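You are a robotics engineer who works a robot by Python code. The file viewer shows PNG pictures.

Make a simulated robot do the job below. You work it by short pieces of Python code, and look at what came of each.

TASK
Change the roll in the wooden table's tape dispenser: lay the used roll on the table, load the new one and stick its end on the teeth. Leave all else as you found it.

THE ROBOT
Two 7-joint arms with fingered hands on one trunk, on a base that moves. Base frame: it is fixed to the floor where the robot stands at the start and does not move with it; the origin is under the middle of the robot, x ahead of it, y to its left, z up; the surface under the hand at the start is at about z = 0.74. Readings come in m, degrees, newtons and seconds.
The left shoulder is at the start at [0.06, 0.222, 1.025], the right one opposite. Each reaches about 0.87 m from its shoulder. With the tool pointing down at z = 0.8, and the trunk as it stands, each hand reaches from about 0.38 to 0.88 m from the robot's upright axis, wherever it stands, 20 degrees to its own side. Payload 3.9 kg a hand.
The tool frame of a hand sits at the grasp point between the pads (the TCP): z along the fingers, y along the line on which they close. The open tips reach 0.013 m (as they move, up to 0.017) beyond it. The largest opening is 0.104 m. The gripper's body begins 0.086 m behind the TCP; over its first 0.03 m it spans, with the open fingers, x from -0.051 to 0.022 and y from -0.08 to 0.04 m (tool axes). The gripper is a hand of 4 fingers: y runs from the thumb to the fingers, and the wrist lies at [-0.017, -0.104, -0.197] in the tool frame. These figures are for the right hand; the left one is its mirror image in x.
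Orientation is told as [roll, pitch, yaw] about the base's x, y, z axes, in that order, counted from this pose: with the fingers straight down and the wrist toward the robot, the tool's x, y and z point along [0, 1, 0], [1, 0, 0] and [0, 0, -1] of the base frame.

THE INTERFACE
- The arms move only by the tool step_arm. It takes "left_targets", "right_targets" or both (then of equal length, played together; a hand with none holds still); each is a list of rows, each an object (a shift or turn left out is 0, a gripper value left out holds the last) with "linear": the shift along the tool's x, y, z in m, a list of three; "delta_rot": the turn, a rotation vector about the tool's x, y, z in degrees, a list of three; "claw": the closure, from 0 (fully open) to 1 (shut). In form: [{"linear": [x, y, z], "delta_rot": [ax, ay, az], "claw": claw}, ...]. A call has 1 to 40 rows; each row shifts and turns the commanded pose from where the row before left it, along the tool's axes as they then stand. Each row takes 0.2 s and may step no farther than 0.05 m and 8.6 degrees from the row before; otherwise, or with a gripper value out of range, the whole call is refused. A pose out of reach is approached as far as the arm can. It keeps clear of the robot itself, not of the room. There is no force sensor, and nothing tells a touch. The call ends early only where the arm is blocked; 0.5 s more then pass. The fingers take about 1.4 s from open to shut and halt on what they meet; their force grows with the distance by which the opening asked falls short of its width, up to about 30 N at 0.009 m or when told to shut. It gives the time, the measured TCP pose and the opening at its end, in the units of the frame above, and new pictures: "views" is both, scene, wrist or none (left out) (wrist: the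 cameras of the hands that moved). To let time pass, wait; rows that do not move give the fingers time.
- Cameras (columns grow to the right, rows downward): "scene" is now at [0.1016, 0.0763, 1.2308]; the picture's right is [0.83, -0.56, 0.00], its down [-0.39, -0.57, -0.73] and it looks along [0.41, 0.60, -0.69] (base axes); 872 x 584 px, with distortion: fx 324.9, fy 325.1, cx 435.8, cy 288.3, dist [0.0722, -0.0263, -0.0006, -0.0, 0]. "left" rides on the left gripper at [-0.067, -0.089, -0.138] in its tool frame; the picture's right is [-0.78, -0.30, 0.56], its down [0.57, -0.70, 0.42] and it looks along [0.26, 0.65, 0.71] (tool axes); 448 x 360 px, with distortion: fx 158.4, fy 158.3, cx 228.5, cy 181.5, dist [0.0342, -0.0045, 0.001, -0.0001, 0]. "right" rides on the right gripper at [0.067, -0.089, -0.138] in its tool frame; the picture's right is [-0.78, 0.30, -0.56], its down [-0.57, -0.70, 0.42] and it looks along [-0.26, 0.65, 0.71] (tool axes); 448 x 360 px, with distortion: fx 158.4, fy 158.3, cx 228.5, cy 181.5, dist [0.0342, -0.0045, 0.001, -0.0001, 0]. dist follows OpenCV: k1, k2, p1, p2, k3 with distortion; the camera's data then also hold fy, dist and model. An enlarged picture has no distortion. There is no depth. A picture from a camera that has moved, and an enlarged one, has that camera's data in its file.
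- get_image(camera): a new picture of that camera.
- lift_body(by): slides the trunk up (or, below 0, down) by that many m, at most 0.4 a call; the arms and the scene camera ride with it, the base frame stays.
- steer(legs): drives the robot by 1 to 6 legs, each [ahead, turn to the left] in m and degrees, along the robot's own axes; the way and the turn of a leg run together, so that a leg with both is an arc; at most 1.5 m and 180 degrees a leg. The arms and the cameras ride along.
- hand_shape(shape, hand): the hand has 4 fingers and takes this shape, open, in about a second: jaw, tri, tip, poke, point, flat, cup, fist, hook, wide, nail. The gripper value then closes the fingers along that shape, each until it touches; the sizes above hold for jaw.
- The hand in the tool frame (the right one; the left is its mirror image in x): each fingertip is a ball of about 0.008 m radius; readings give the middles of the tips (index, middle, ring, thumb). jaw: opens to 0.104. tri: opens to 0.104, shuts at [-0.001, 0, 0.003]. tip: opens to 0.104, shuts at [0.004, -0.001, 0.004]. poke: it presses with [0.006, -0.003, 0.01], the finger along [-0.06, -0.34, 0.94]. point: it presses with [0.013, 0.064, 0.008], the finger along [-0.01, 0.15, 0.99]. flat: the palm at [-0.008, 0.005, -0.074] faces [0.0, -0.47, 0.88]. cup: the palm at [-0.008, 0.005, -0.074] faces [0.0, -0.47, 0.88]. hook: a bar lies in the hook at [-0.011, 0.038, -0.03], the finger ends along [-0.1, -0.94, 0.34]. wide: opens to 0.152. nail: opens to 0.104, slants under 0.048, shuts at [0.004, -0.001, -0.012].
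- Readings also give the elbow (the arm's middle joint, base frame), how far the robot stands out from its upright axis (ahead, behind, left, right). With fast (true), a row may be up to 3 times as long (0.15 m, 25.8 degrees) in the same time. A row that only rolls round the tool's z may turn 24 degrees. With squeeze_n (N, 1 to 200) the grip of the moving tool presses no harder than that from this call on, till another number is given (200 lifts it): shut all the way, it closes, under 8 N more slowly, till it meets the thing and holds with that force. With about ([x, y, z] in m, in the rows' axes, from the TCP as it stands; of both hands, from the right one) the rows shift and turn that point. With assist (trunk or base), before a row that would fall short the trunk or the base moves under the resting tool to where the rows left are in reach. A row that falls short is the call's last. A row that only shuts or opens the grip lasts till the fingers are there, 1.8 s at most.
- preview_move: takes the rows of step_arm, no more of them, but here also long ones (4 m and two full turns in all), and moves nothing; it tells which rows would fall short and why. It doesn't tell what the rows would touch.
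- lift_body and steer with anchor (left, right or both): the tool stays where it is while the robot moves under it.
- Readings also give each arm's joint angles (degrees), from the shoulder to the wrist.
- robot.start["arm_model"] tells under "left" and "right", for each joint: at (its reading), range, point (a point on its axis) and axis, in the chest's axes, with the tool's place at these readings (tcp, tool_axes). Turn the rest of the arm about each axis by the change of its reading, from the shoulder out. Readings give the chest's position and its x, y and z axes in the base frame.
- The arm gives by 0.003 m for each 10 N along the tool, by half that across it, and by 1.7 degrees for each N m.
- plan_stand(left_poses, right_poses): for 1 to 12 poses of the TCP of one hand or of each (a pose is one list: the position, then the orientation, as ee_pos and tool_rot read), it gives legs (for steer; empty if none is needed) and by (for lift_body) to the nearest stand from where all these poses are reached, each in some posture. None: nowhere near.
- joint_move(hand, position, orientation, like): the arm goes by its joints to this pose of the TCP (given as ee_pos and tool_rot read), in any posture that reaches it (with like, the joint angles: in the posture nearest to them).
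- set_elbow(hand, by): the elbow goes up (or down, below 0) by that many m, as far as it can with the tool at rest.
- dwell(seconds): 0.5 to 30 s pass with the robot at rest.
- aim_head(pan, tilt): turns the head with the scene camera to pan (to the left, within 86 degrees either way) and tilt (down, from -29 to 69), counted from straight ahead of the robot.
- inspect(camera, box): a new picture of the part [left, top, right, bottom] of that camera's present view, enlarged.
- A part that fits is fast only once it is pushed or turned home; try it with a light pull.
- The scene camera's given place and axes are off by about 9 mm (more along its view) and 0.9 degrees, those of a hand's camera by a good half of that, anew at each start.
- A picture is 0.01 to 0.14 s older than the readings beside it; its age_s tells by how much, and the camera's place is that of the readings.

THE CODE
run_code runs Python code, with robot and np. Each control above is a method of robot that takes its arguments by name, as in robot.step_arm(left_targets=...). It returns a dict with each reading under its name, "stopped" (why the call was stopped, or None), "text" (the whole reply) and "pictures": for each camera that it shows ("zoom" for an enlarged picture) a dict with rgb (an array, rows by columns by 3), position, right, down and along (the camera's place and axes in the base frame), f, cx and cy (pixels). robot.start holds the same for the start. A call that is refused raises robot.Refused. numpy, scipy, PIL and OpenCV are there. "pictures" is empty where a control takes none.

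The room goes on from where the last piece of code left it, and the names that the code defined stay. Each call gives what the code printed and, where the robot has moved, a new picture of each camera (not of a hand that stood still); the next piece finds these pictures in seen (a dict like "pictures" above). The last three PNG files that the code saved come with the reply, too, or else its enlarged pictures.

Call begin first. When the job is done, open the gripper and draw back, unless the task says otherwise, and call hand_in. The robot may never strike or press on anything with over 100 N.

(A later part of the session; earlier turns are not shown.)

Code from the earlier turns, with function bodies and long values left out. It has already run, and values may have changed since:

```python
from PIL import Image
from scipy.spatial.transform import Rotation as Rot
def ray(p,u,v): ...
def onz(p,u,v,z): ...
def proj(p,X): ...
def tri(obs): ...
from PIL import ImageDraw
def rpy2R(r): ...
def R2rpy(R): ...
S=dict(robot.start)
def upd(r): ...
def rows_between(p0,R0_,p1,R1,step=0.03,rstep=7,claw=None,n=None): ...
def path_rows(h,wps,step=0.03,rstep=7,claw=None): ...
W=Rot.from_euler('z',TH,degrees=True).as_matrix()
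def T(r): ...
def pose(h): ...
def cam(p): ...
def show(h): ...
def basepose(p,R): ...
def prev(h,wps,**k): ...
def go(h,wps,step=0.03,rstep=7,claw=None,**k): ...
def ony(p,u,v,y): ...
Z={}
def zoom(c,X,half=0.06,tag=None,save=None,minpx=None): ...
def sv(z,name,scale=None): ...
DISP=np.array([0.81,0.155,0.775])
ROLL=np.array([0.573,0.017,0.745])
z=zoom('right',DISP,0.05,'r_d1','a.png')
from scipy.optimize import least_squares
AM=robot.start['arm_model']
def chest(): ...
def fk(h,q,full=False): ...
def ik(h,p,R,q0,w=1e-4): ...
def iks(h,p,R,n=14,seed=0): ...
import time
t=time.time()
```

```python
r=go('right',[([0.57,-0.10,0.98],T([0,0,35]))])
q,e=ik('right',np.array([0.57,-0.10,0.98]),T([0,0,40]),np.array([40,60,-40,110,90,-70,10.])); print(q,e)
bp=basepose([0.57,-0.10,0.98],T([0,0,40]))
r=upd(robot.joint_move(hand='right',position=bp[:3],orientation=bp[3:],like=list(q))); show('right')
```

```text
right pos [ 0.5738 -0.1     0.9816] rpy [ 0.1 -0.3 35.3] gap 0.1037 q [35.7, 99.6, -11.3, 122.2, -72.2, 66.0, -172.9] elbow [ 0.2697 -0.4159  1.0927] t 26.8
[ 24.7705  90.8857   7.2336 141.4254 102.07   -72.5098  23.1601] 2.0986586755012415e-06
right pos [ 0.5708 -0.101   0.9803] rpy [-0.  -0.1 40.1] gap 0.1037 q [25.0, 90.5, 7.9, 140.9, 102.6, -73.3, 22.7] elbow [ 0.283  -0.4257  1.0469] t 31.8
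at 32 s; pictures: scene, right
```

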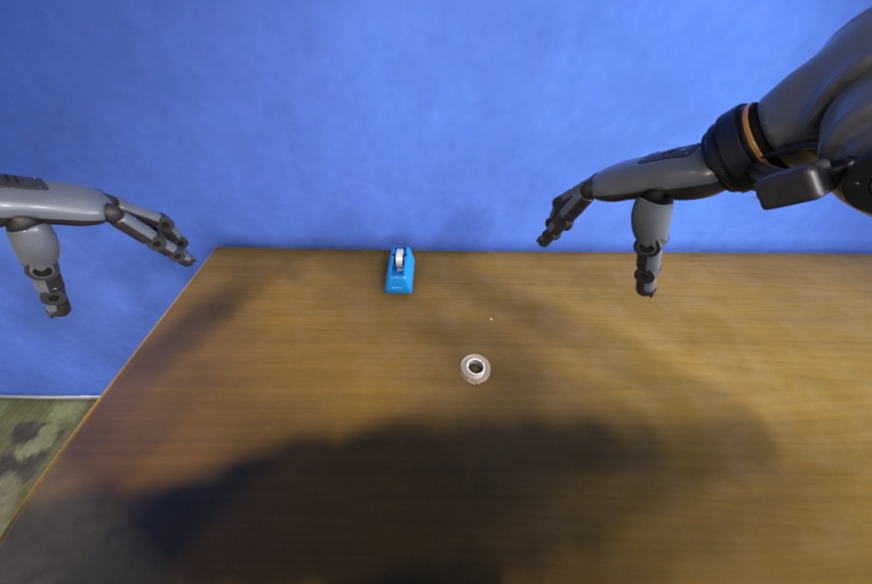

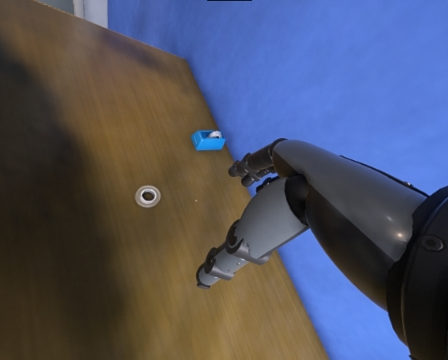

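```python
def grip(h,c,n=1,**k):
    r=upd(robot.step_arm(**{h+'_targets':[{'claw':float(c)}]*n},**k)); return r
TIPS={}
for sh in('nail','tri','tip'):
    upd(robot.hand_shape(shape=sh,hand='right'))
    for c in (0,0.3,0.5,0.6,0.7,0.8,0.9,1.0):
        grip('right',c); TIPS[sh,c]=(S['right_finger_gap'],np.array(S['right_fingertips']))
        print(sh,c,S['right_finger_gap'],S['right_fingertips'],S['time_s'])
    if sh=='nail': z=zoom('scene',pose('right')[0]+[0,0,0.03],0.07,None,'a.png')
    if sh=='tri': z=zoom('scene',pose('right')[0]+[0,0,0.03],0.07,None,'b.png')
    if sh=='tip': z=zoom('scene',pose('right')[0]+[0,0,0.03],0.07,None,'c.png')
```

```text
nail 0 0.0981 [[0.0117, 0.0575, 0.0033], [-0.0101, -0.0037, -0.0463], [-0.0308, -0.007, -0.054], [-0.0004, -0.0599, 0.0001]] 33.1
nail 0.3 0.0717 [[0.0102, 0.039, 0.004], [-0.0103, -0.0032, -0.0468], [-0.0302, -0.0065, -0.0552], [0.0002, -0.0406, 0.0036]] 34.3
nail 0.5 0.0412 [[0.0096, 0.0235, -0.0111], [-0.0117, -0.0027, -0.0482], [-0.0302, -0.0074, -0.0567], [0.001, -0.0261, -0.009]] 35.6
nail 0.6 0.0424 [[0.0102, 0.0274, -0.0121], [-0.0102, -0.0031, -0.0455], [-0.03, -0.007, -0.0542], [0.0007, -0.0298, -0.0128]] 36.3
nail 0.7 0.0297 [[0.0095, 0.0208, -0.0125], [-0.0102, -0.0031, -0.0455], [-0.03, -0.007, -0.0542], [-0.0003, -0.0237, -0.0132]] 37.4
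nail 0.8 0.0204 [[0.0082, 0.0158, -0.0118], [-0.0118, -0.0042, -0.0457], [-0.03, -0.007, -0.0542], [0.0009, -0.0186, -0.0131]] 38.5
nail 0.9 0.0088 [[0.0079, 0.0122, -0.012], [-0.0103, -0.0025, -0.0462], [-0.03, -0.007, -0.0542], [0.0002, -0.0147, -0.0134]] 39.8
nail 1.0 0.0 [[0.0068, 0.0026, -0.0137], [-0.0111, -0.0029, -0.048], [-0.0299, -0.0069, -0.0553], [-0.0003, -0.0061, -0.0149]] 40.9
tri 0 0.0992 [[0.0121, 0.0566, 0.0038], [-0.0105, 0.0599, 0.0037], [-0.0304, -0.0064, -0.0541], [-0.0002, -0.0608, 0.001]] 42.2
tri 0.3 0.0733 [[0.0106, 0.0441, 0.0045], [-0.0115, 0.0433, 0.004], [-0.0304, -0.0064, -0.0541], [-0.0002, -0.0445, 0.003]] 43.9
tri 0.5 0.0515 [[0.0095, 0.0346, 0.0032], [-0.0114, 0.0332, 0.004], [-0.0304, -0.0064, -0.0541], [0.0003, -0.0352, 0.0028]] 45.4
tri 0.6 0.0415 [[0.0093, 0.0287, 0.0036], [-0.0114, 0.0291, 0.0037], [-0.0303, -0.0075, -0.0529], [0.0002, -0.0292, 0.003]] 46.5
tri 0.7 0.0298 [[0.0095, 0.0237, 0.0039], [-0.0105, 0.024, 0.0043], [-0.0297, -0.0076, -0.0541], [-0.0001, -0.024, 0.0035]] 47.6
tri 0.8 0.0187 [[0.0087, 0.0185, 0.0042], [-0.0113, 0.0181, 0.0043], [-0.0297, -0.0076, -0.0541], [0.0002, -0.0176, 0.0032]] 48.7
tri 0.9 0.0102 [[0.0079, 0.0125, 0.0045], [-0.0113, 0.0132, 0.0036], [-0.0297, -0.0076, -0.0541], [-0.0004, -0.0141, 0.0028]] 49.6
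tri 1.0 0.0 [[0.0071, 0.0047, 0.0039], [-0.0117, 0.002, 0.003], [-0.0297, -0.0072, -0.0557], [-0.0004, -0.003, 0.0017]] 50.5
tip 0 0.0967 [[0.0116, 0.0581, 0.0026], [-0.0109, -0.0042, -0.0463], [-0.0314, -0.0071, -0.0543], [-0.0007, -0.0597, 0.0015]] 51.9
tip 0.3 0.071 [[0.0101, 0.0417, 0.0033], [-0.0109, -0.0042, -0.0463], [-0.0314, -0.0071, -0.0543], [0.0, -0.044, 0.0041]] 53.5
tip 0.5 0.0501 [[0.0099, 0.0312, 0.004], [-0.0109, -0.0042, -0.0463], [-0.0314, -0.0071, -0.0543], [0.0004, -0.0354, 0.0029]] 54.9
tip 0.6 0.0395 [[0.0086, 0.0255, 0.0045], [-0.0109, -0.0042, -0.0463], [-0.0314, -0.0071, -0.0543], [-0.0003, -0.0278, 0.003]] 55.8
tip 0.7 0.0295 [[0.0091, 0.0221, 0.0043], [-0.0109, -0.0042, -0.0463], [-0.0314, -0.0071, -0.0543], [0.0001, -0.0234, 0.003]] 56.8
tip 0.8 0.0216 [[0.0074, 0.0171, 0.0035], [-0.0109, -0.0042, -0.0463], [-0.0314, -0.0071, -0.0543], [0.0009, -0.018, 0.0036]] 57.7
tip 0.9 0.0088 [[0.0083, 0.0097, 0.004], [-0.0115, -0.0033, -0.0475], [-0.0314, -0.0071, -0.0543], [0.0001, -0.0096, 0.0015]] 59.2
tip 1.0 0.0002 [[0.0067, -0.0011, 0.0027], [-0.0108, -0.0032, -0.0478], [-0.03, -0.0078, -0.0558], [-0.0023, -0.007, 0.003]] 60.1
at 60 s; pictures: scene, right, a.png, b.png, c.png
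```

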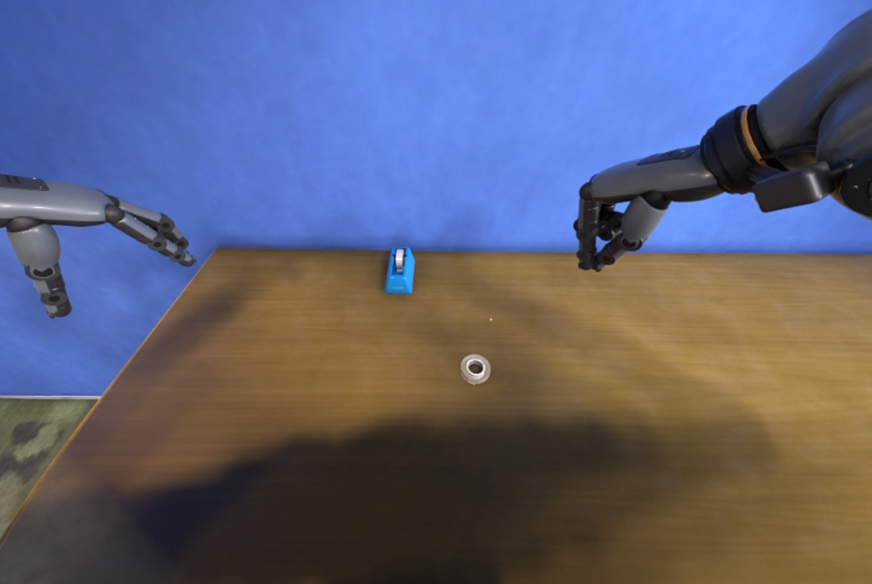

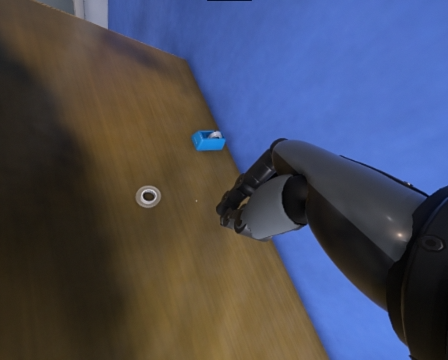

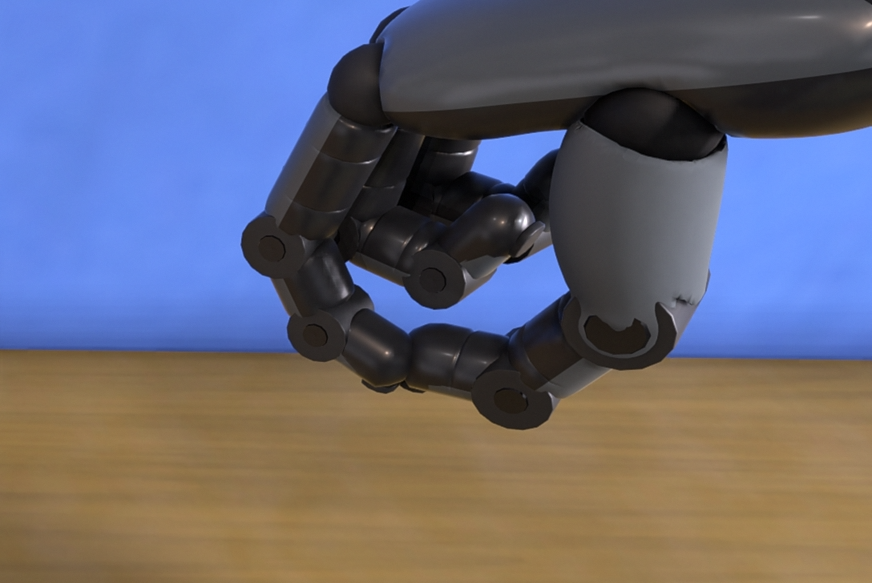

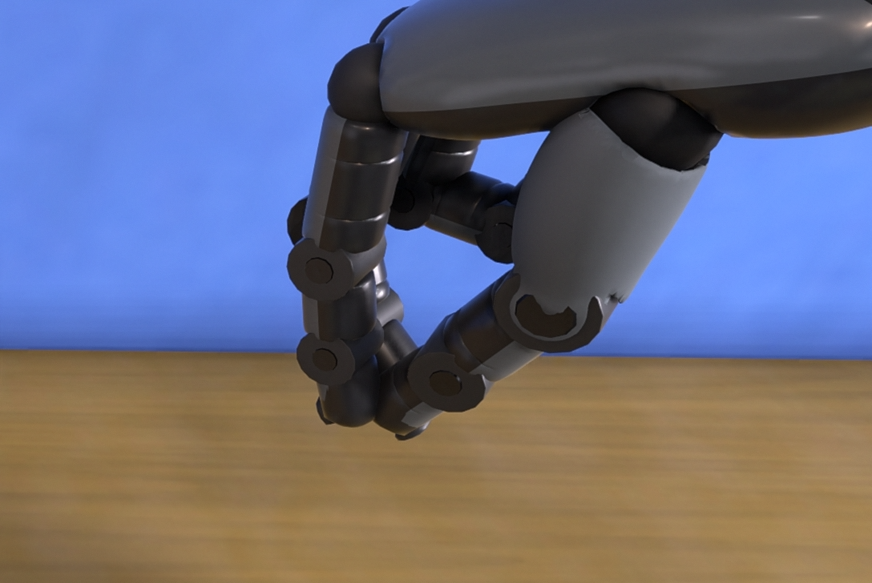

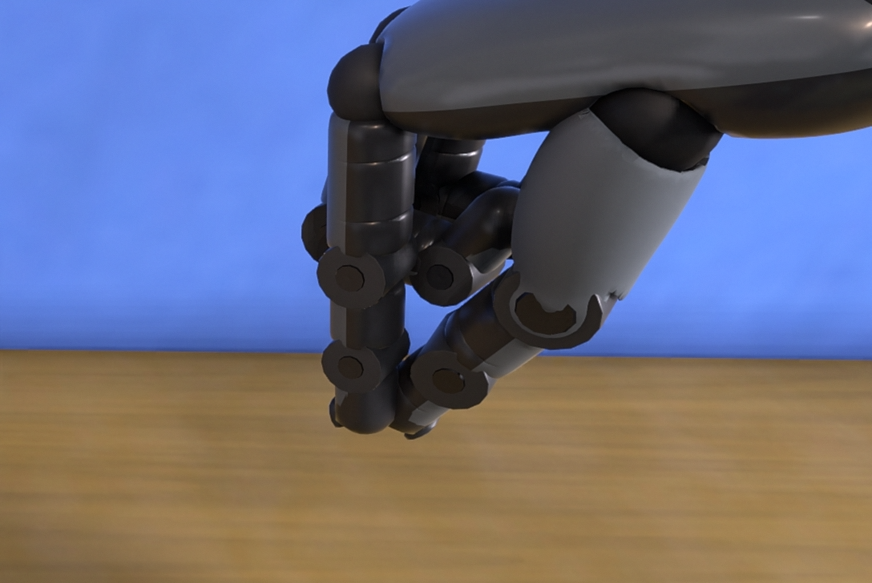

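```python
grip('right',0.9)
CRUMB=np.array([0.678,-0.025,0.74])
def shots(c,tag,sv_=None):
    for nm,X,hf in(('d',DISP,0.05),('r',ROLL,0.032),('c',CRUMB,0.02)):
        try:
            p=cam(upd(robot.get_image(camera=c))['pictures'][c]); uv=proj(p,X)[0]; H,Wd=p['rgb'].shape[:2]
            if (X-p['position'])@p['along']>0.03 and 15<uv[0]<Wd-15 and 15<uv[1]<H-15:
                zoom(c,X,hf,f'{c[0]}_{nm}_{tag}',sv_ if nm=='d' else None)
        except robot.Refused as e: print(e)
shots('right','0')
prev('right',[([0.80,0.12,0.86],T([0,0,80]))])
r=go('right',[([0.79,0.11,0.85],T([0,0,80]))]); shots('right','1','a.png')
```

```text
every row is in reach
right fingertips at the last pose, as now bent (base frame): [[0.707, 0.387, 0.855], [0.728, 0.375, 0.905], [0.748, 0.375, 0.913], [0.719, 0.364, 0.856]]
right pos [0.7924 0.1102 0.8476] rpy [ 0.6  0.3 80.1] gap 0.0106 q [71.7, 29.7, -47.1, 72.5, 88.9, -74.2, -30.2] elbow [ 0.5086 -0.1968  0.9827] t 65.3
at 65 s; pictures: scene, right, a.png
```

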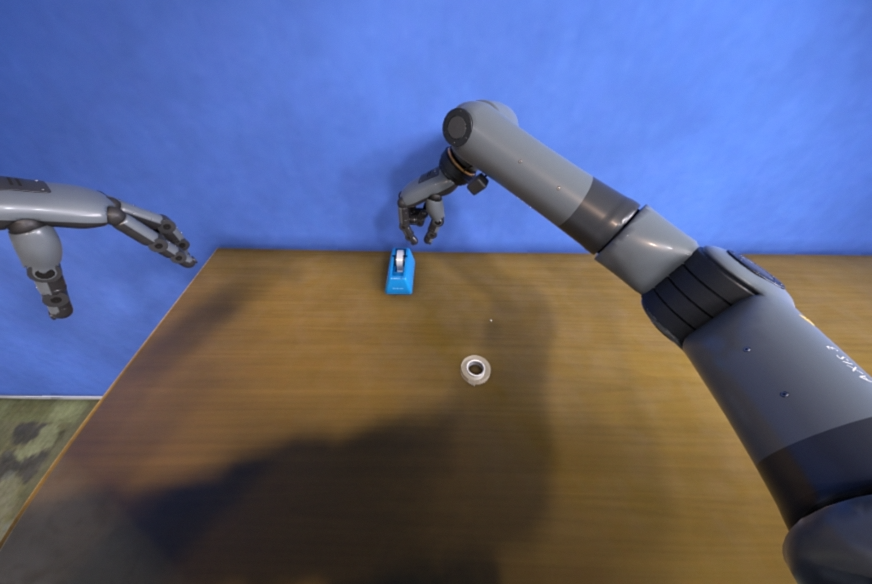

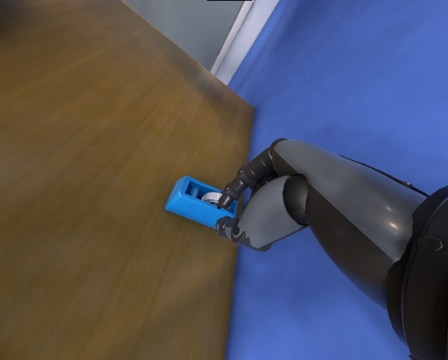

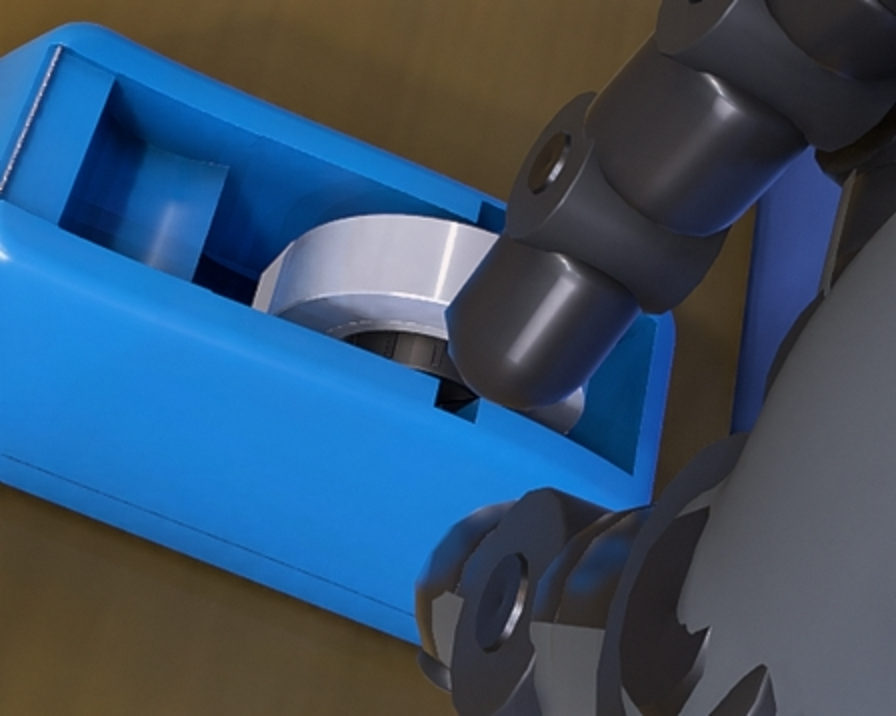

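```python
CAMP={'right':np.array([0.067,-0.089,-0.138]),'left':np.array([-0.067,-0.089,-0.138])}
def Ry(yaw,tilt=0,side=0):
    # tilt>0: fingers lean toward the tool's +y (finger side) ; side: about tool y
    return T([0,0,yaw])@Rot.from_euler('x',-tilt,degrees=True).as_matrix()@Rot.from_euler('y',side,degrees=True).as_matrix()
r=go('right',[([0.82,0.22,0.84],Ry(100))]); shots('right','2','a.png'); print(Z['r_d_2']['position'])
r=go('right',[([0.80,0.12,0.85],Ry(30))]); shots('right','3','b.png'); print(Z['r_d_3']['position'])
r=go('right',[([0.80,0.07,0.84],Ry(60,15)),([0.83,0.075,0.79],Ry(80,28))]); shots('right','4','c.png'); print(Z['r_d_4']['position'])
```

```text
right pos [0.8112 0.1882 0.8427] rpy [-0.3  0.3 94.5] gap 0.0106 q [90.8, 3.3, -43.9, 23.0, 93.6, -79.2, -61.5] elbow [ 0.5044 -0.0441  1.0388] t 66.7
[0.7514 0.0948 0.9799]
right pos [0.8001 0.1194 0.8492] rpy [ 0.4 -0.2 30. ] gap 0.0106 q [65.9, 30.1, -51.4, 89.5, 50.2, -73.2, 35.1] elbow [ 0.4977 -0.2104  0.9509] t 69.2
[0.69   0.1326 0.9877]
right pos [0.83   0.0749 0.7915] rpy [ -0.1 -27.7  80. ] gap 0.0106 q [55.6, 28.6, -30.8, 64.2, 102.8, -63.4, -59.5] elbow [ 0.4798 -0.2205  0.908 ] t 71.5
[ 0.738  -0.0544  0.8716]
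at 71 s; pictures: scene, right, a.png, b.png, c.png
```

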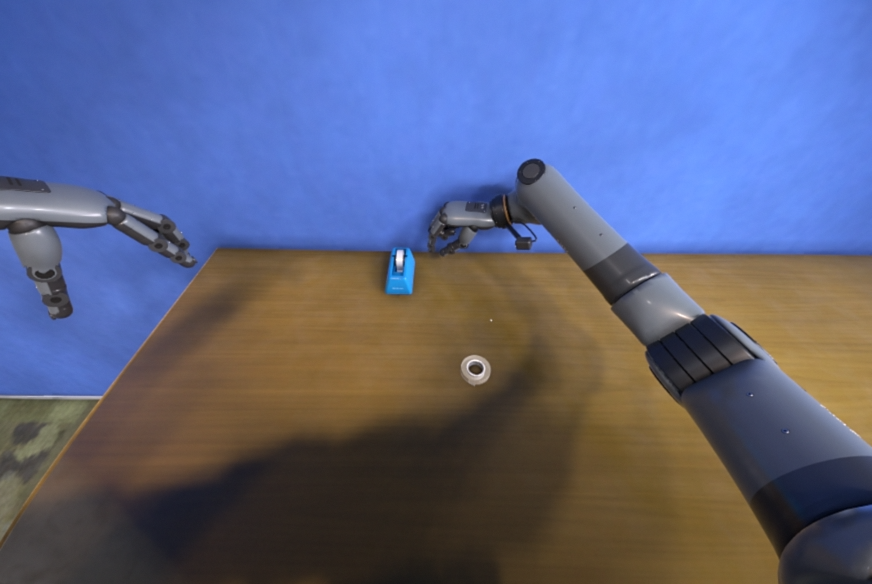

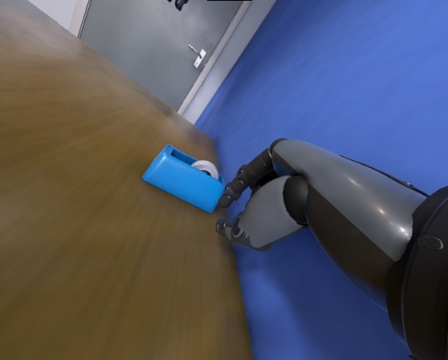

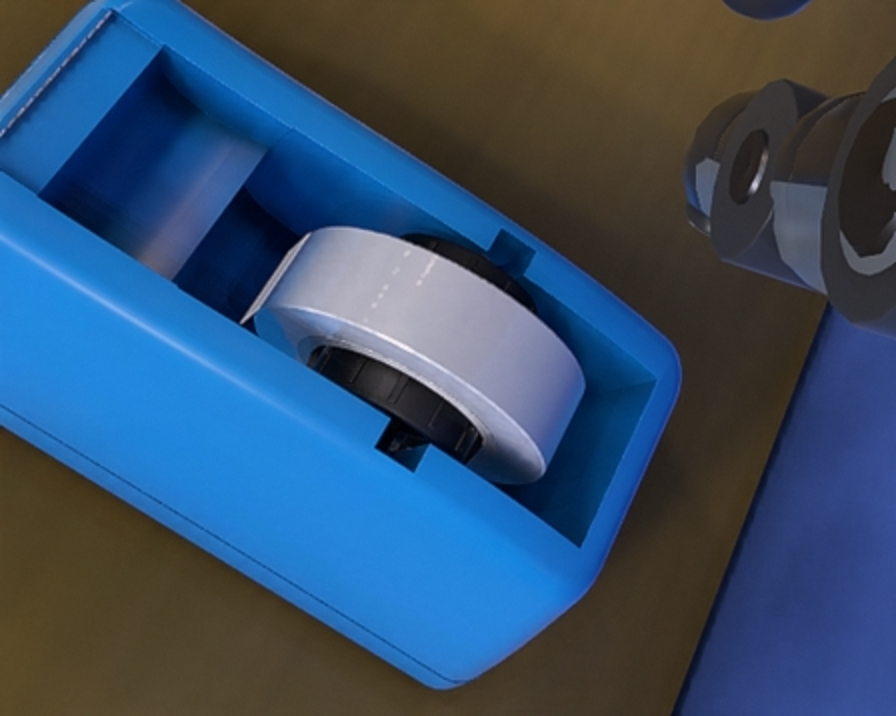

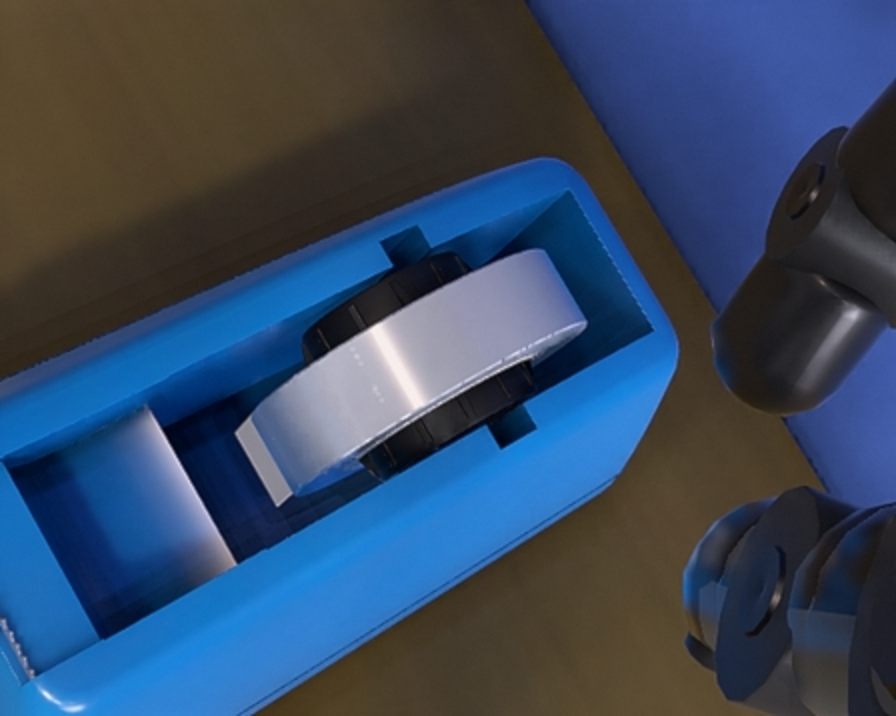

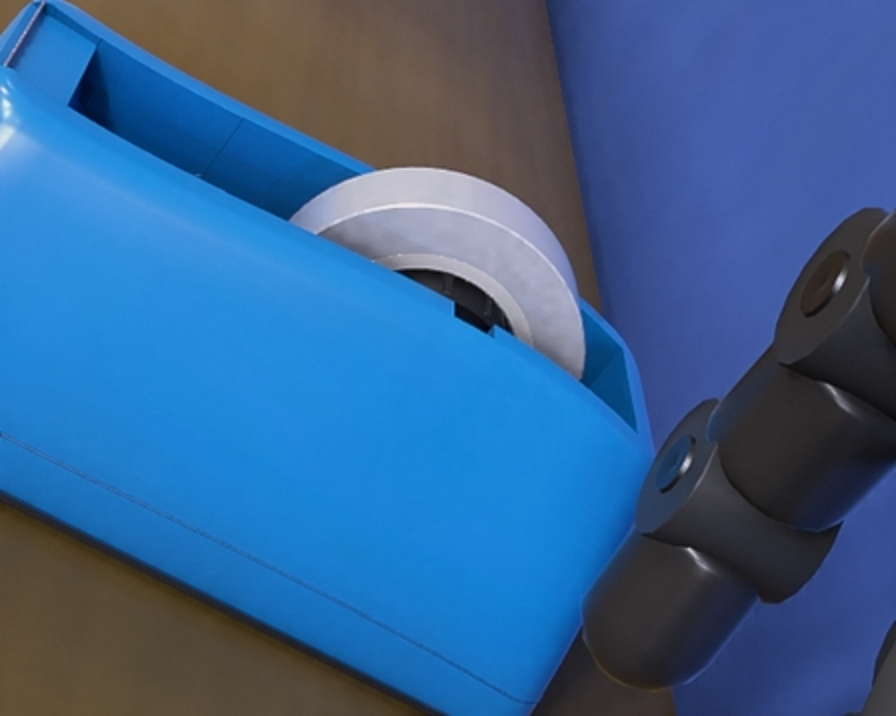

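```python
r=go('right',[([0.76,0.03,0.86],Ry(70,10))]); shots('right','5')
r=go('right',[([0.68,0.04,0.80],Ry(70,0))]); shots('right','6')
r=go('right',[([0.66,-0.03,0.80],Ry(10,0))]); shots('right','7')
r=go('right',[([0.60,-0.06,0.79],Ry(0,25))]); shots('right','8')
r=go('right',[([0.62,-0.05,0.79],Ry(60,25))]); shots('right','9')
r=go('right',[([0.64,0.00,0.84],Ry(90,-15,15))]); shots('right','10')
r=go('right',[([0.62,-0.05,0.84],Ry(30,-10,-25))]); shots('right','11')
def sheet(tags,name,cols=3,s=1):
    ims=[Image.fromarray(Z[t]['rgb']).resize((448,360)) for t in tags]; rows=(len(ims)+cols-1)//cols
    sh=Image.new('RGB',(448*cols,360*rows))
    for i,(t,im) in enumerate(zip(tags,ims)):
        ImageDraw.Draw(im).text((3,3),t,fill=(255,255,0)); sh.paste(im,(448*(i%cols),360*(i//cols)))
    sh.save(name)
sheet([t for t in Z if t.startswith('r_r_')],'a.png'); sheet([t for t in Z if t.startswith('r_c_')],'b.png'); sheet([t for t in Z if t.startswith('r_d_')],'c.png',4)
```

```text
right pos [0.7592 0.0301 0.8599] rpy [  0.  -10.1  69.9] gap 0.0106 q [54.6, 48.3, -37.6, 98.8, 88.6, -64.9, -20.0] elbow [ 0.4523 -0.3026  0.9461] t 73.1
right pos [0.6781 0.0421 0.7999] rpy [-0.1  0.  70.2] gap 0.0106 q [49.3, 51.6, -44.8, 114.6, 77.7, -66.5, -7.0] elbow [ 0.4274 -0.3222  0.9313] t 74.4
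right pos [ 0.6617 -0.0318  0.8003] rpy [ 0.  -0.1  9.6] gap 0.0106 q [37.5, 57.8, -45.4, 132.2, 36.5, -82.4, 61.3] elbow [ 0.3827 -0.3552  0.9117] t 76.7
right pos [ 0.5996 -0.0581  0.7881] rpy [  0.1 -24.6   0.2] gap 0.0106 q [-3.9, 41.2, -39.6, 143.9, -21.9, -73.9, 57.1] elbow [ 0.2134 -0.3201  0.7903] t 78.0
right pos [ 0.6029 -0.0588  0.79  ] rpy [ -0.1 -24.8  10.5] gap 0.0106 q [-19.0, 0.7, -27.1, 143.9, -13.5, -65.0, 4.6] elbow [ 0.1431 -0.1297  0.7388] t 79.1
right pos [ 0.6043 -0.0561  0.7901] rpy [ -0.3 -23.9  11.7] gap 0.0106 q [-18.7, -4.0, -26.3, 143.9, -12.6, -67.3, -1.0] elbow [ 0.143  -0.1072  0.7409] t 79.8
STOPPED: stopped in row 3 (right hand): the arm was blocked; the commanded pose is now the measured one
right pos [ 0.6042 -0.0548  0.8022] rpy [ -7.3 -16.8  17.6] gap 0.0106 q [-7.4, 3.5, -26.6, 142.7, -11.8, -81.6, 1.8] elbow [ 0.1986 -0.1446  0.7304] t 80.8
at 81 s; pictures: scene, right, a.png, b.png, c.png
```

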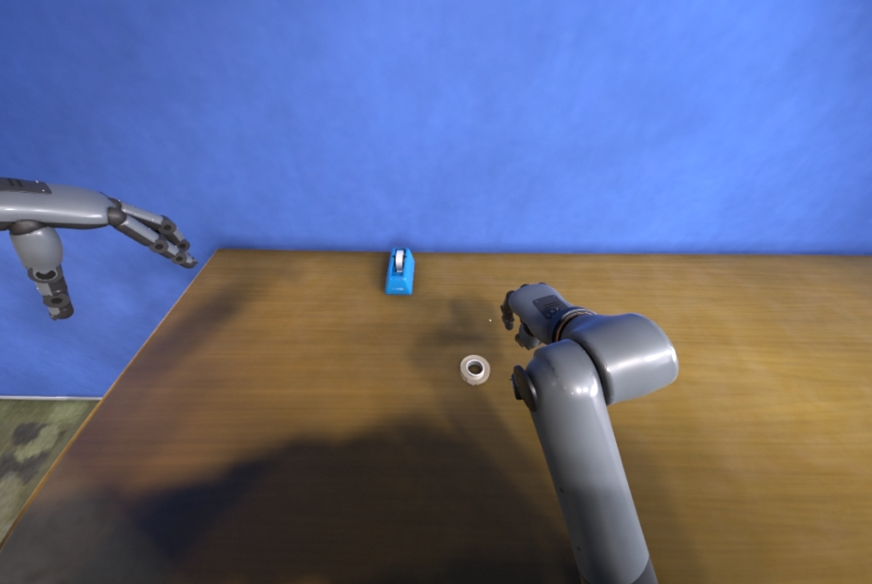

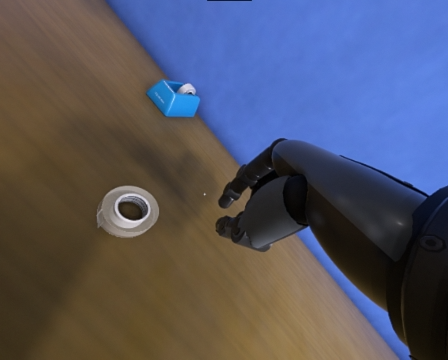

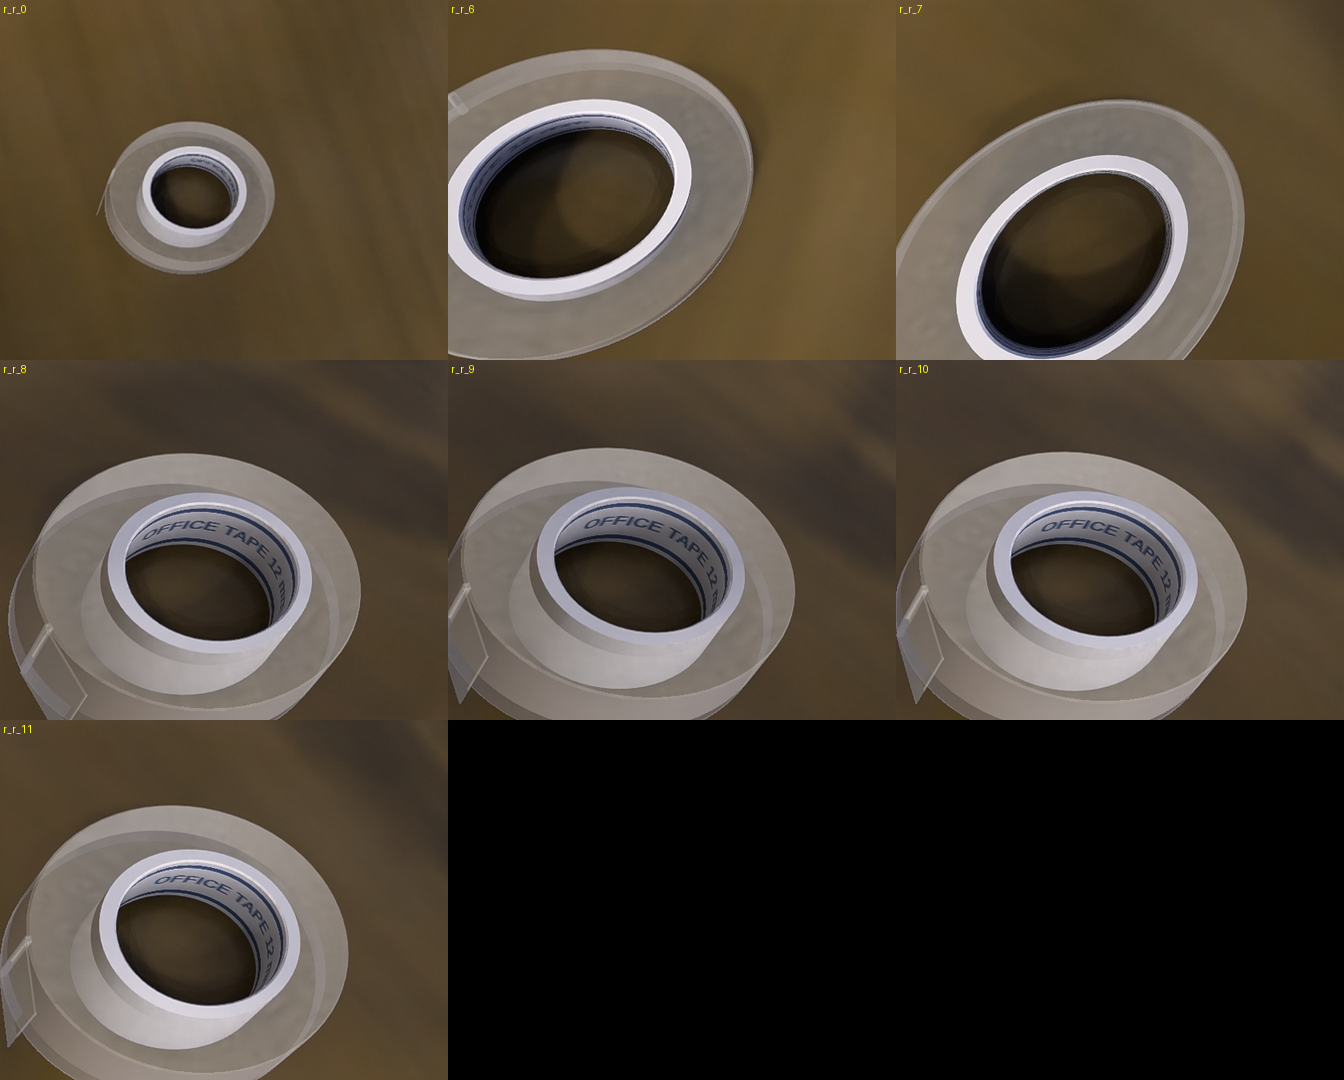

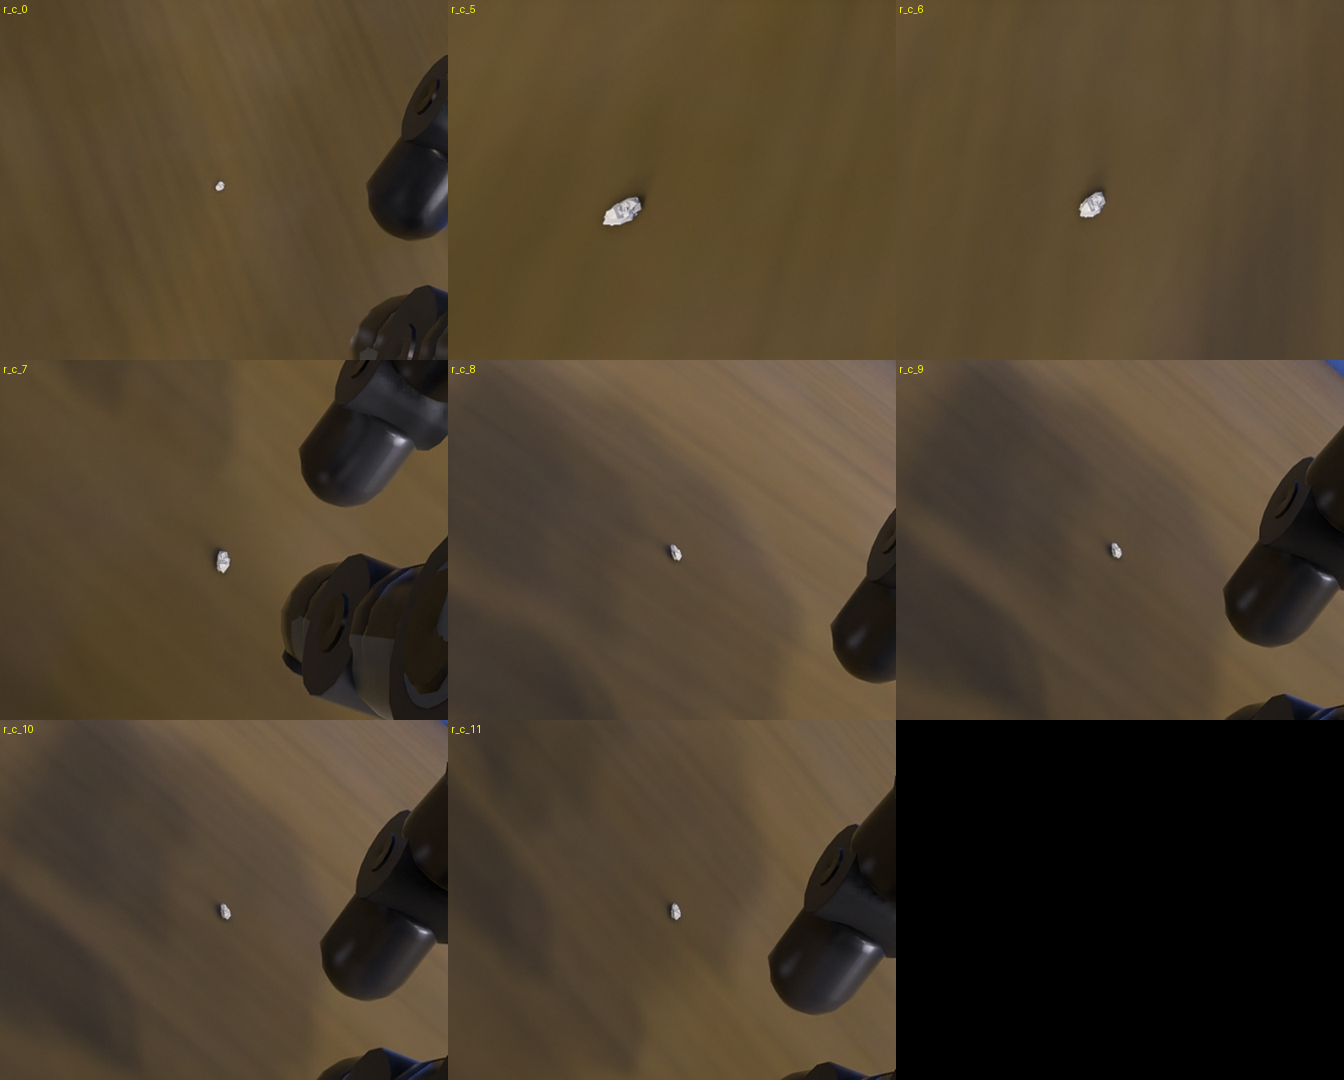

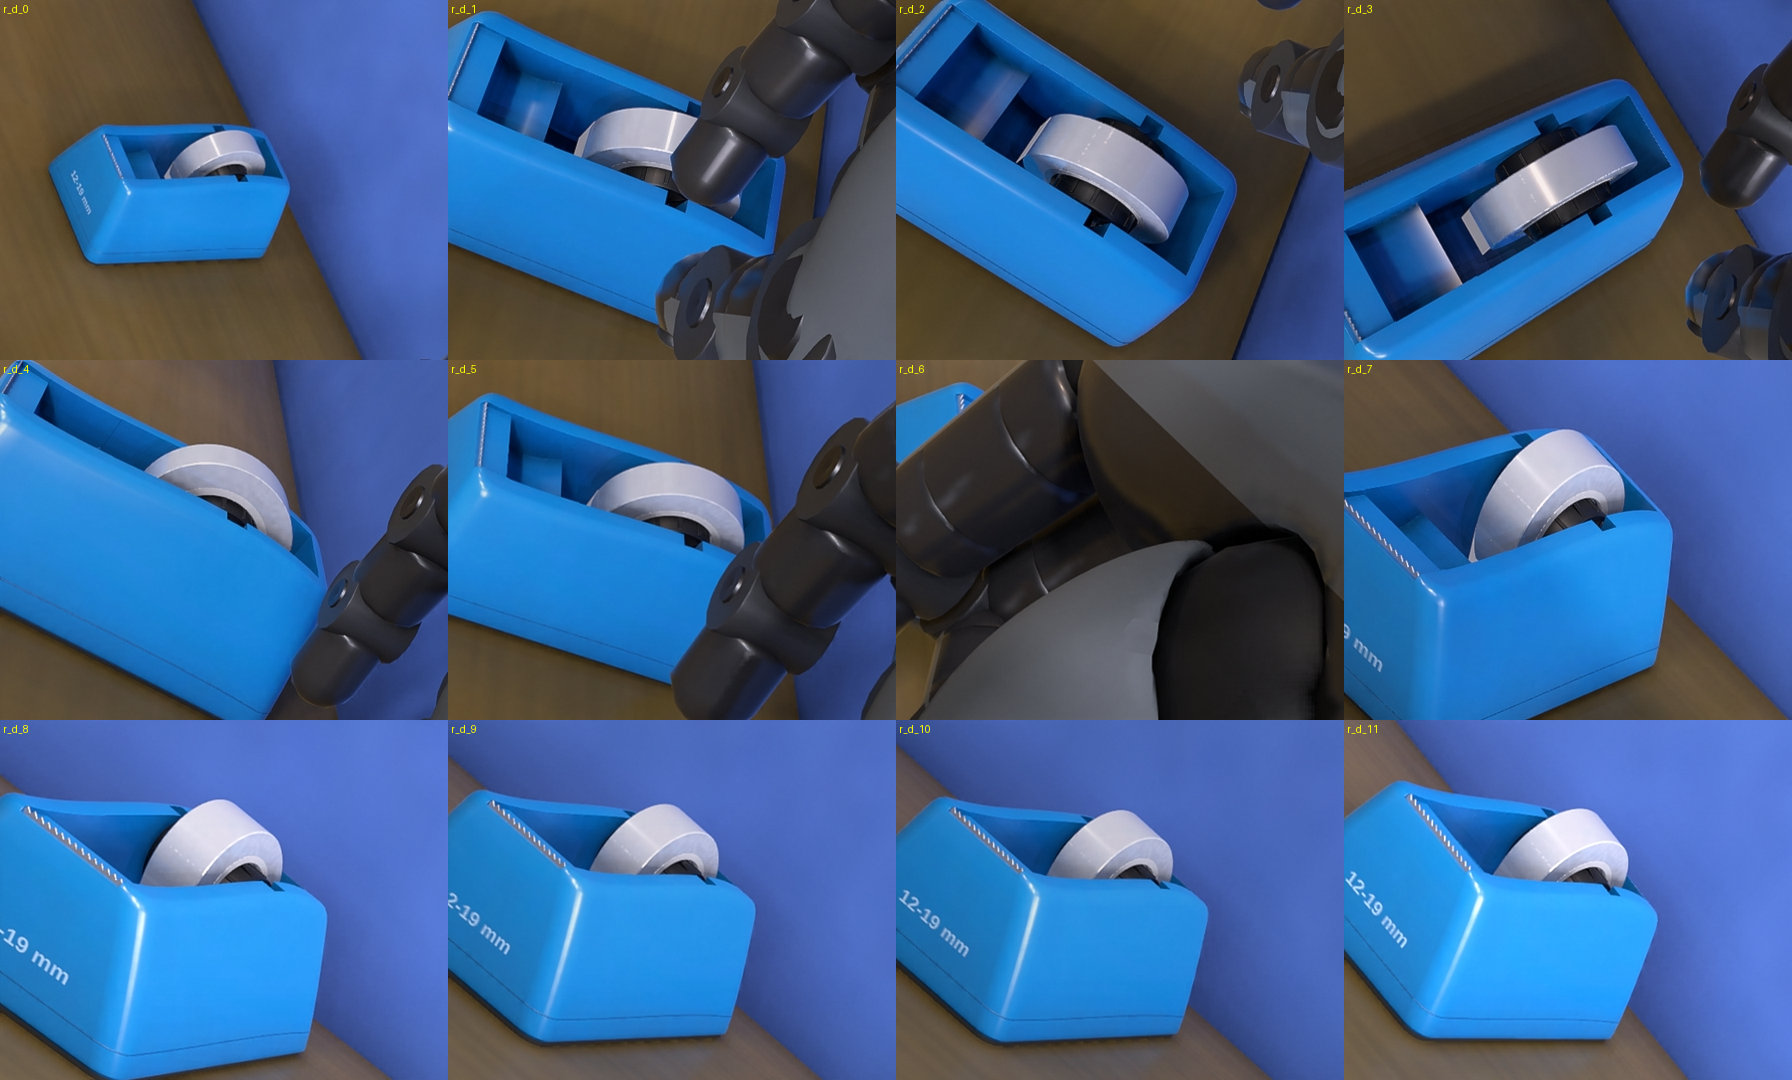

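```python
r=upd(robot.lift_body(by=0.10)); show('right')
r=upd(robot.set_elbow(hand='right',by=0.15)); show('right'); print(r['text'][:300])
```

```text
right pos [ 0.6054 -0.0529  0.9013] rpy [ -7.3 -16.8  17.6] gap 0.0106 q [-7.6, 3.7, -26.7, 142.7, -11.8, -81.4, 2.0] elbow [ 0.1977 -0.145   0.8338] t 82.5
right pos [ 0.606  -0.0537  0.9024] rpy [ -7.3 -16.9  17.6] gap 0.0106 q [-5.0, 14.4, -27.8, 143.6, -8.0, -81.3, 11.7] elbow [ 0.2091 -0.2003  0.8369] t 83.3
time_s: 83.3
left_ee_pos: [0.3819, 0.5994, 1.05]
left_tool_rot: [0.2, -0.1, -20.7]
left_finger_gap: 0.1038
left_shape: jaw
left_fingertips: [[-0.0117, 0.0587, 0.0028], [0.0109, 0.0598, 0.0038], [0.0349, 0.0596, 0.0001], [-0.0003, -0.0598, 0.0006]]
left_joint angles: [-25.9, 82.8, 50.6, 128.2, 109.4,
at 83 s; pictures: scene, right, left
```

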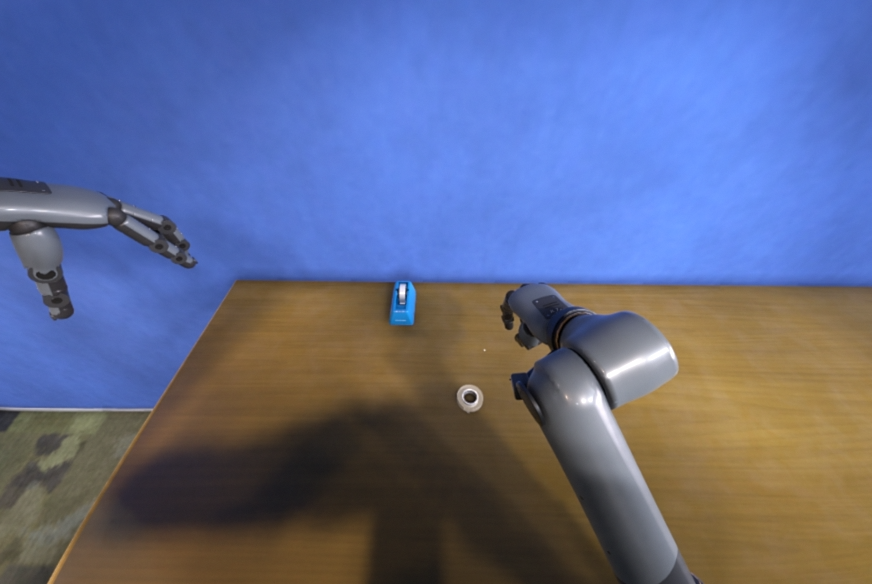

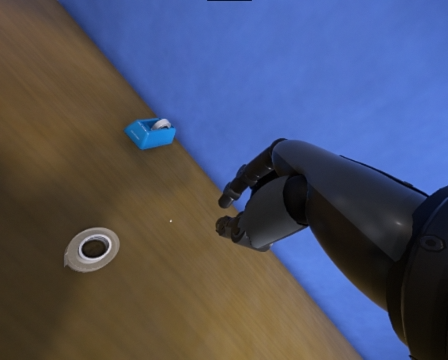

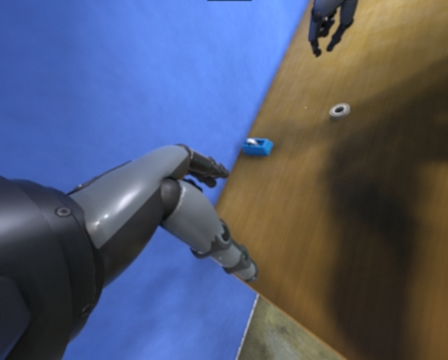

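```python
class Halt(Exception): pass
def go(h,wps,step=0.03,rstep=7,claw=None,tol=0.006,quiet=False,check=True,**k):
    rows=path_rows(h,wps,step,rstep,claw)
    for i in range(0,len(rows),40):
        if check:
            t=robot.preview_move(**{h+'_targets':rows[i:i+40]})['text']
            if not t.startswith('every row is in reach'): print(t); raise Halt('preview')
        r=upd(robot.step_arm(**{h+'_targets':rows[i:i+40]},**k))
        if r.get('stopped'): show(h); raise Halt('stopped')
    if not quiet: show(h)
    p,R=pose(h)
    if np.linalg.norm(p-np.array(wps[-1][0]))>tol: show(h); print(r['text'][:200]); raise Halt('short')
    if S[h+'_elbow'][2]<0.84: show(h); raise Halt('elbow low')
    return r
try: go('right',[([0.70,-0.05,0.90],Ry(20))])
except Halt as e: print('halt',e)
r=upd(robot.set_elbow(hand='right',by=0.15)); show('right')
```

```text
right pos [ 0.7013 -0.0493  0.8966] rpy [ 0.2  0.4 20.2] gap 0.0106 q [22.5, 13.6, -14.9, 118.6, 17.8, -97.6, 11.3] elbow [ 0.3527 -0.1888  0.8732] t 84.6
right pos [ 0.7016 -0.0495  0.8967] rpy [-0.   0.1 20. ] gap 0.0106 q [38.1, 59.3, -42.1, 124.1, 45.6, -72.1, 44.7] elbow [ 0.3819 -0.3578  1.0246] t 86.2
at 86 s; pictures: scene, right
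```

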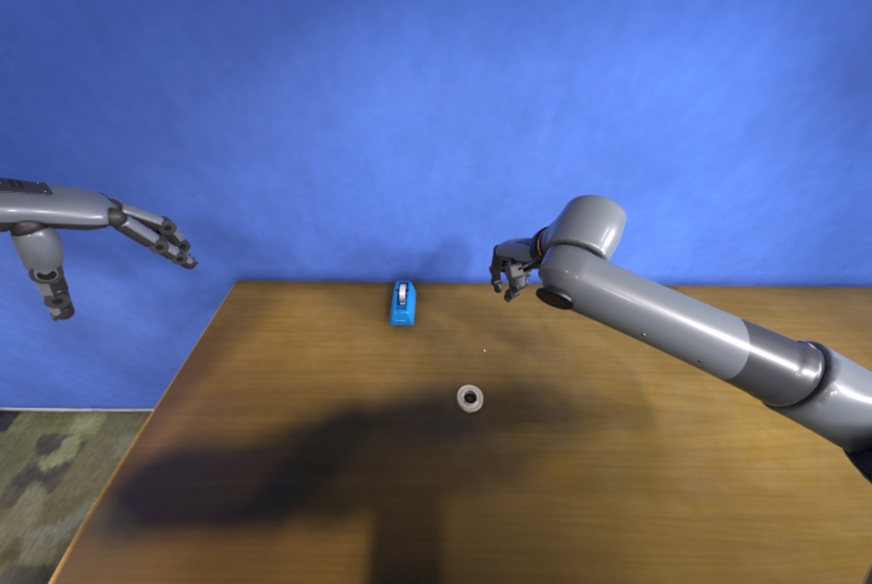

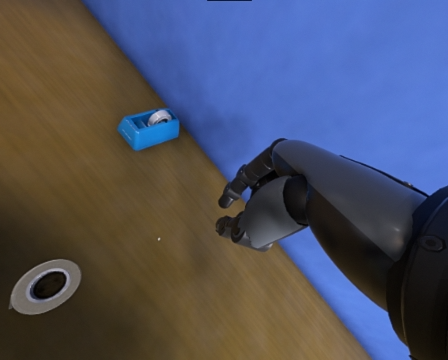

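```python
def simq(h,wps):
    q=np.array(S[h+'_joint angles'],float); p,R=pose(h); out=[]
    for w in wps:
        p1=np.array(w[0],float); R1=R if w[1] is None else w[1]
        rv=Rot.from_matrix(R.T@R1).as_rotvec(); n=int(max(1,np.linalg.norm(p1-p)/0.08,np.linalg.norm(rv)/0.35))+1
        for i in range(1,n+1):
            q,e=ik(h,p+(p1-p)*i/n,R@Rot.from_rotvec(rv*i/n).as_matrix(),q,w=3e-3); out.append((q,e))
        p,R=p1,R1
    return out
def sgo(h,wps,**k):
    o=simq(h,wps); m=max(q[3] for q,e in o)
    if m>max(136,S[h+'_joint angles'][3]+0.5): print('flex',m); raise Halt('too folded')
    return go(h,wps,**k)
shots('right','12')
sgo('right',[([0.66,0.0,0.84],Ry(85,-10,12))]); shots('right','13')
sgo('right',[([0.68,-0.06,0.80],Ry(85,20,0))]); shots('right','14')
sgo('right',[([0.70,0.06,0.84],Ry(40,-10,-20))]); shots('right','15')
sgo('right',[([0.64,-0.20,0.92],Ry(50))])
upd(robot.hand_shape(shape='tip',hand='left')); grip('left',0.9)
sgo('left',[([0.68,0.34,0.92],Ry(-45))]); shots('left','0')
```

```text
right pos [ 0.6591 -0.0009  0.8421] rpy [11.7  9.5 84.9] gap 0.0106 q [50.3, 47.7, -47.1, 101.0, 91.7, -79.9, -26.2] elbow [ 0.4418 -0.3066  1.0255] t 89.3
right pos [ 0.6805 -0.0595  0.8004] rpy [  0.1 -20.   85. ] gap 0.0106 q [26.7, 52.7, -28.4, 98.0, 107.7, -63.7, -63.0] elbow [ 0.3529 -0.3501  0.9737] t 90.9
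right pos [0.6989 0.0607 0.8391] rpy [-20.   10.2  40.2] gap 0.0106 q [49.2, 34.5, -59.2, 109.6, 30.9, -84.5, 26.3] elbow [ 0.4532 -0.2485  0.9839] t 93.2
right pos [ 0.6395 -0.2     0.9186] rpy [-0.2 -0.3 50.1] gap 0.0106 q [7.6, 79.4, -3.0, 124.3, 92.3, -63.1, -14.2] elbow [ 0.2598 -0.4245  1.0712] t 95.6
left pos [0.679  0.3409 0.9195] rpy [ -0.1   0.3 -45. ] gap 0.011 q [-46.5, 136.4, 36.7, 110.9, 138.4, -26.1, -27.5] elbow [0.3228 0.5081 1.2875] t 100.9
at 101 s; pictures: scene, right, left, 237_zoom.png, 240_zoom.png, 243_zoom.png
```

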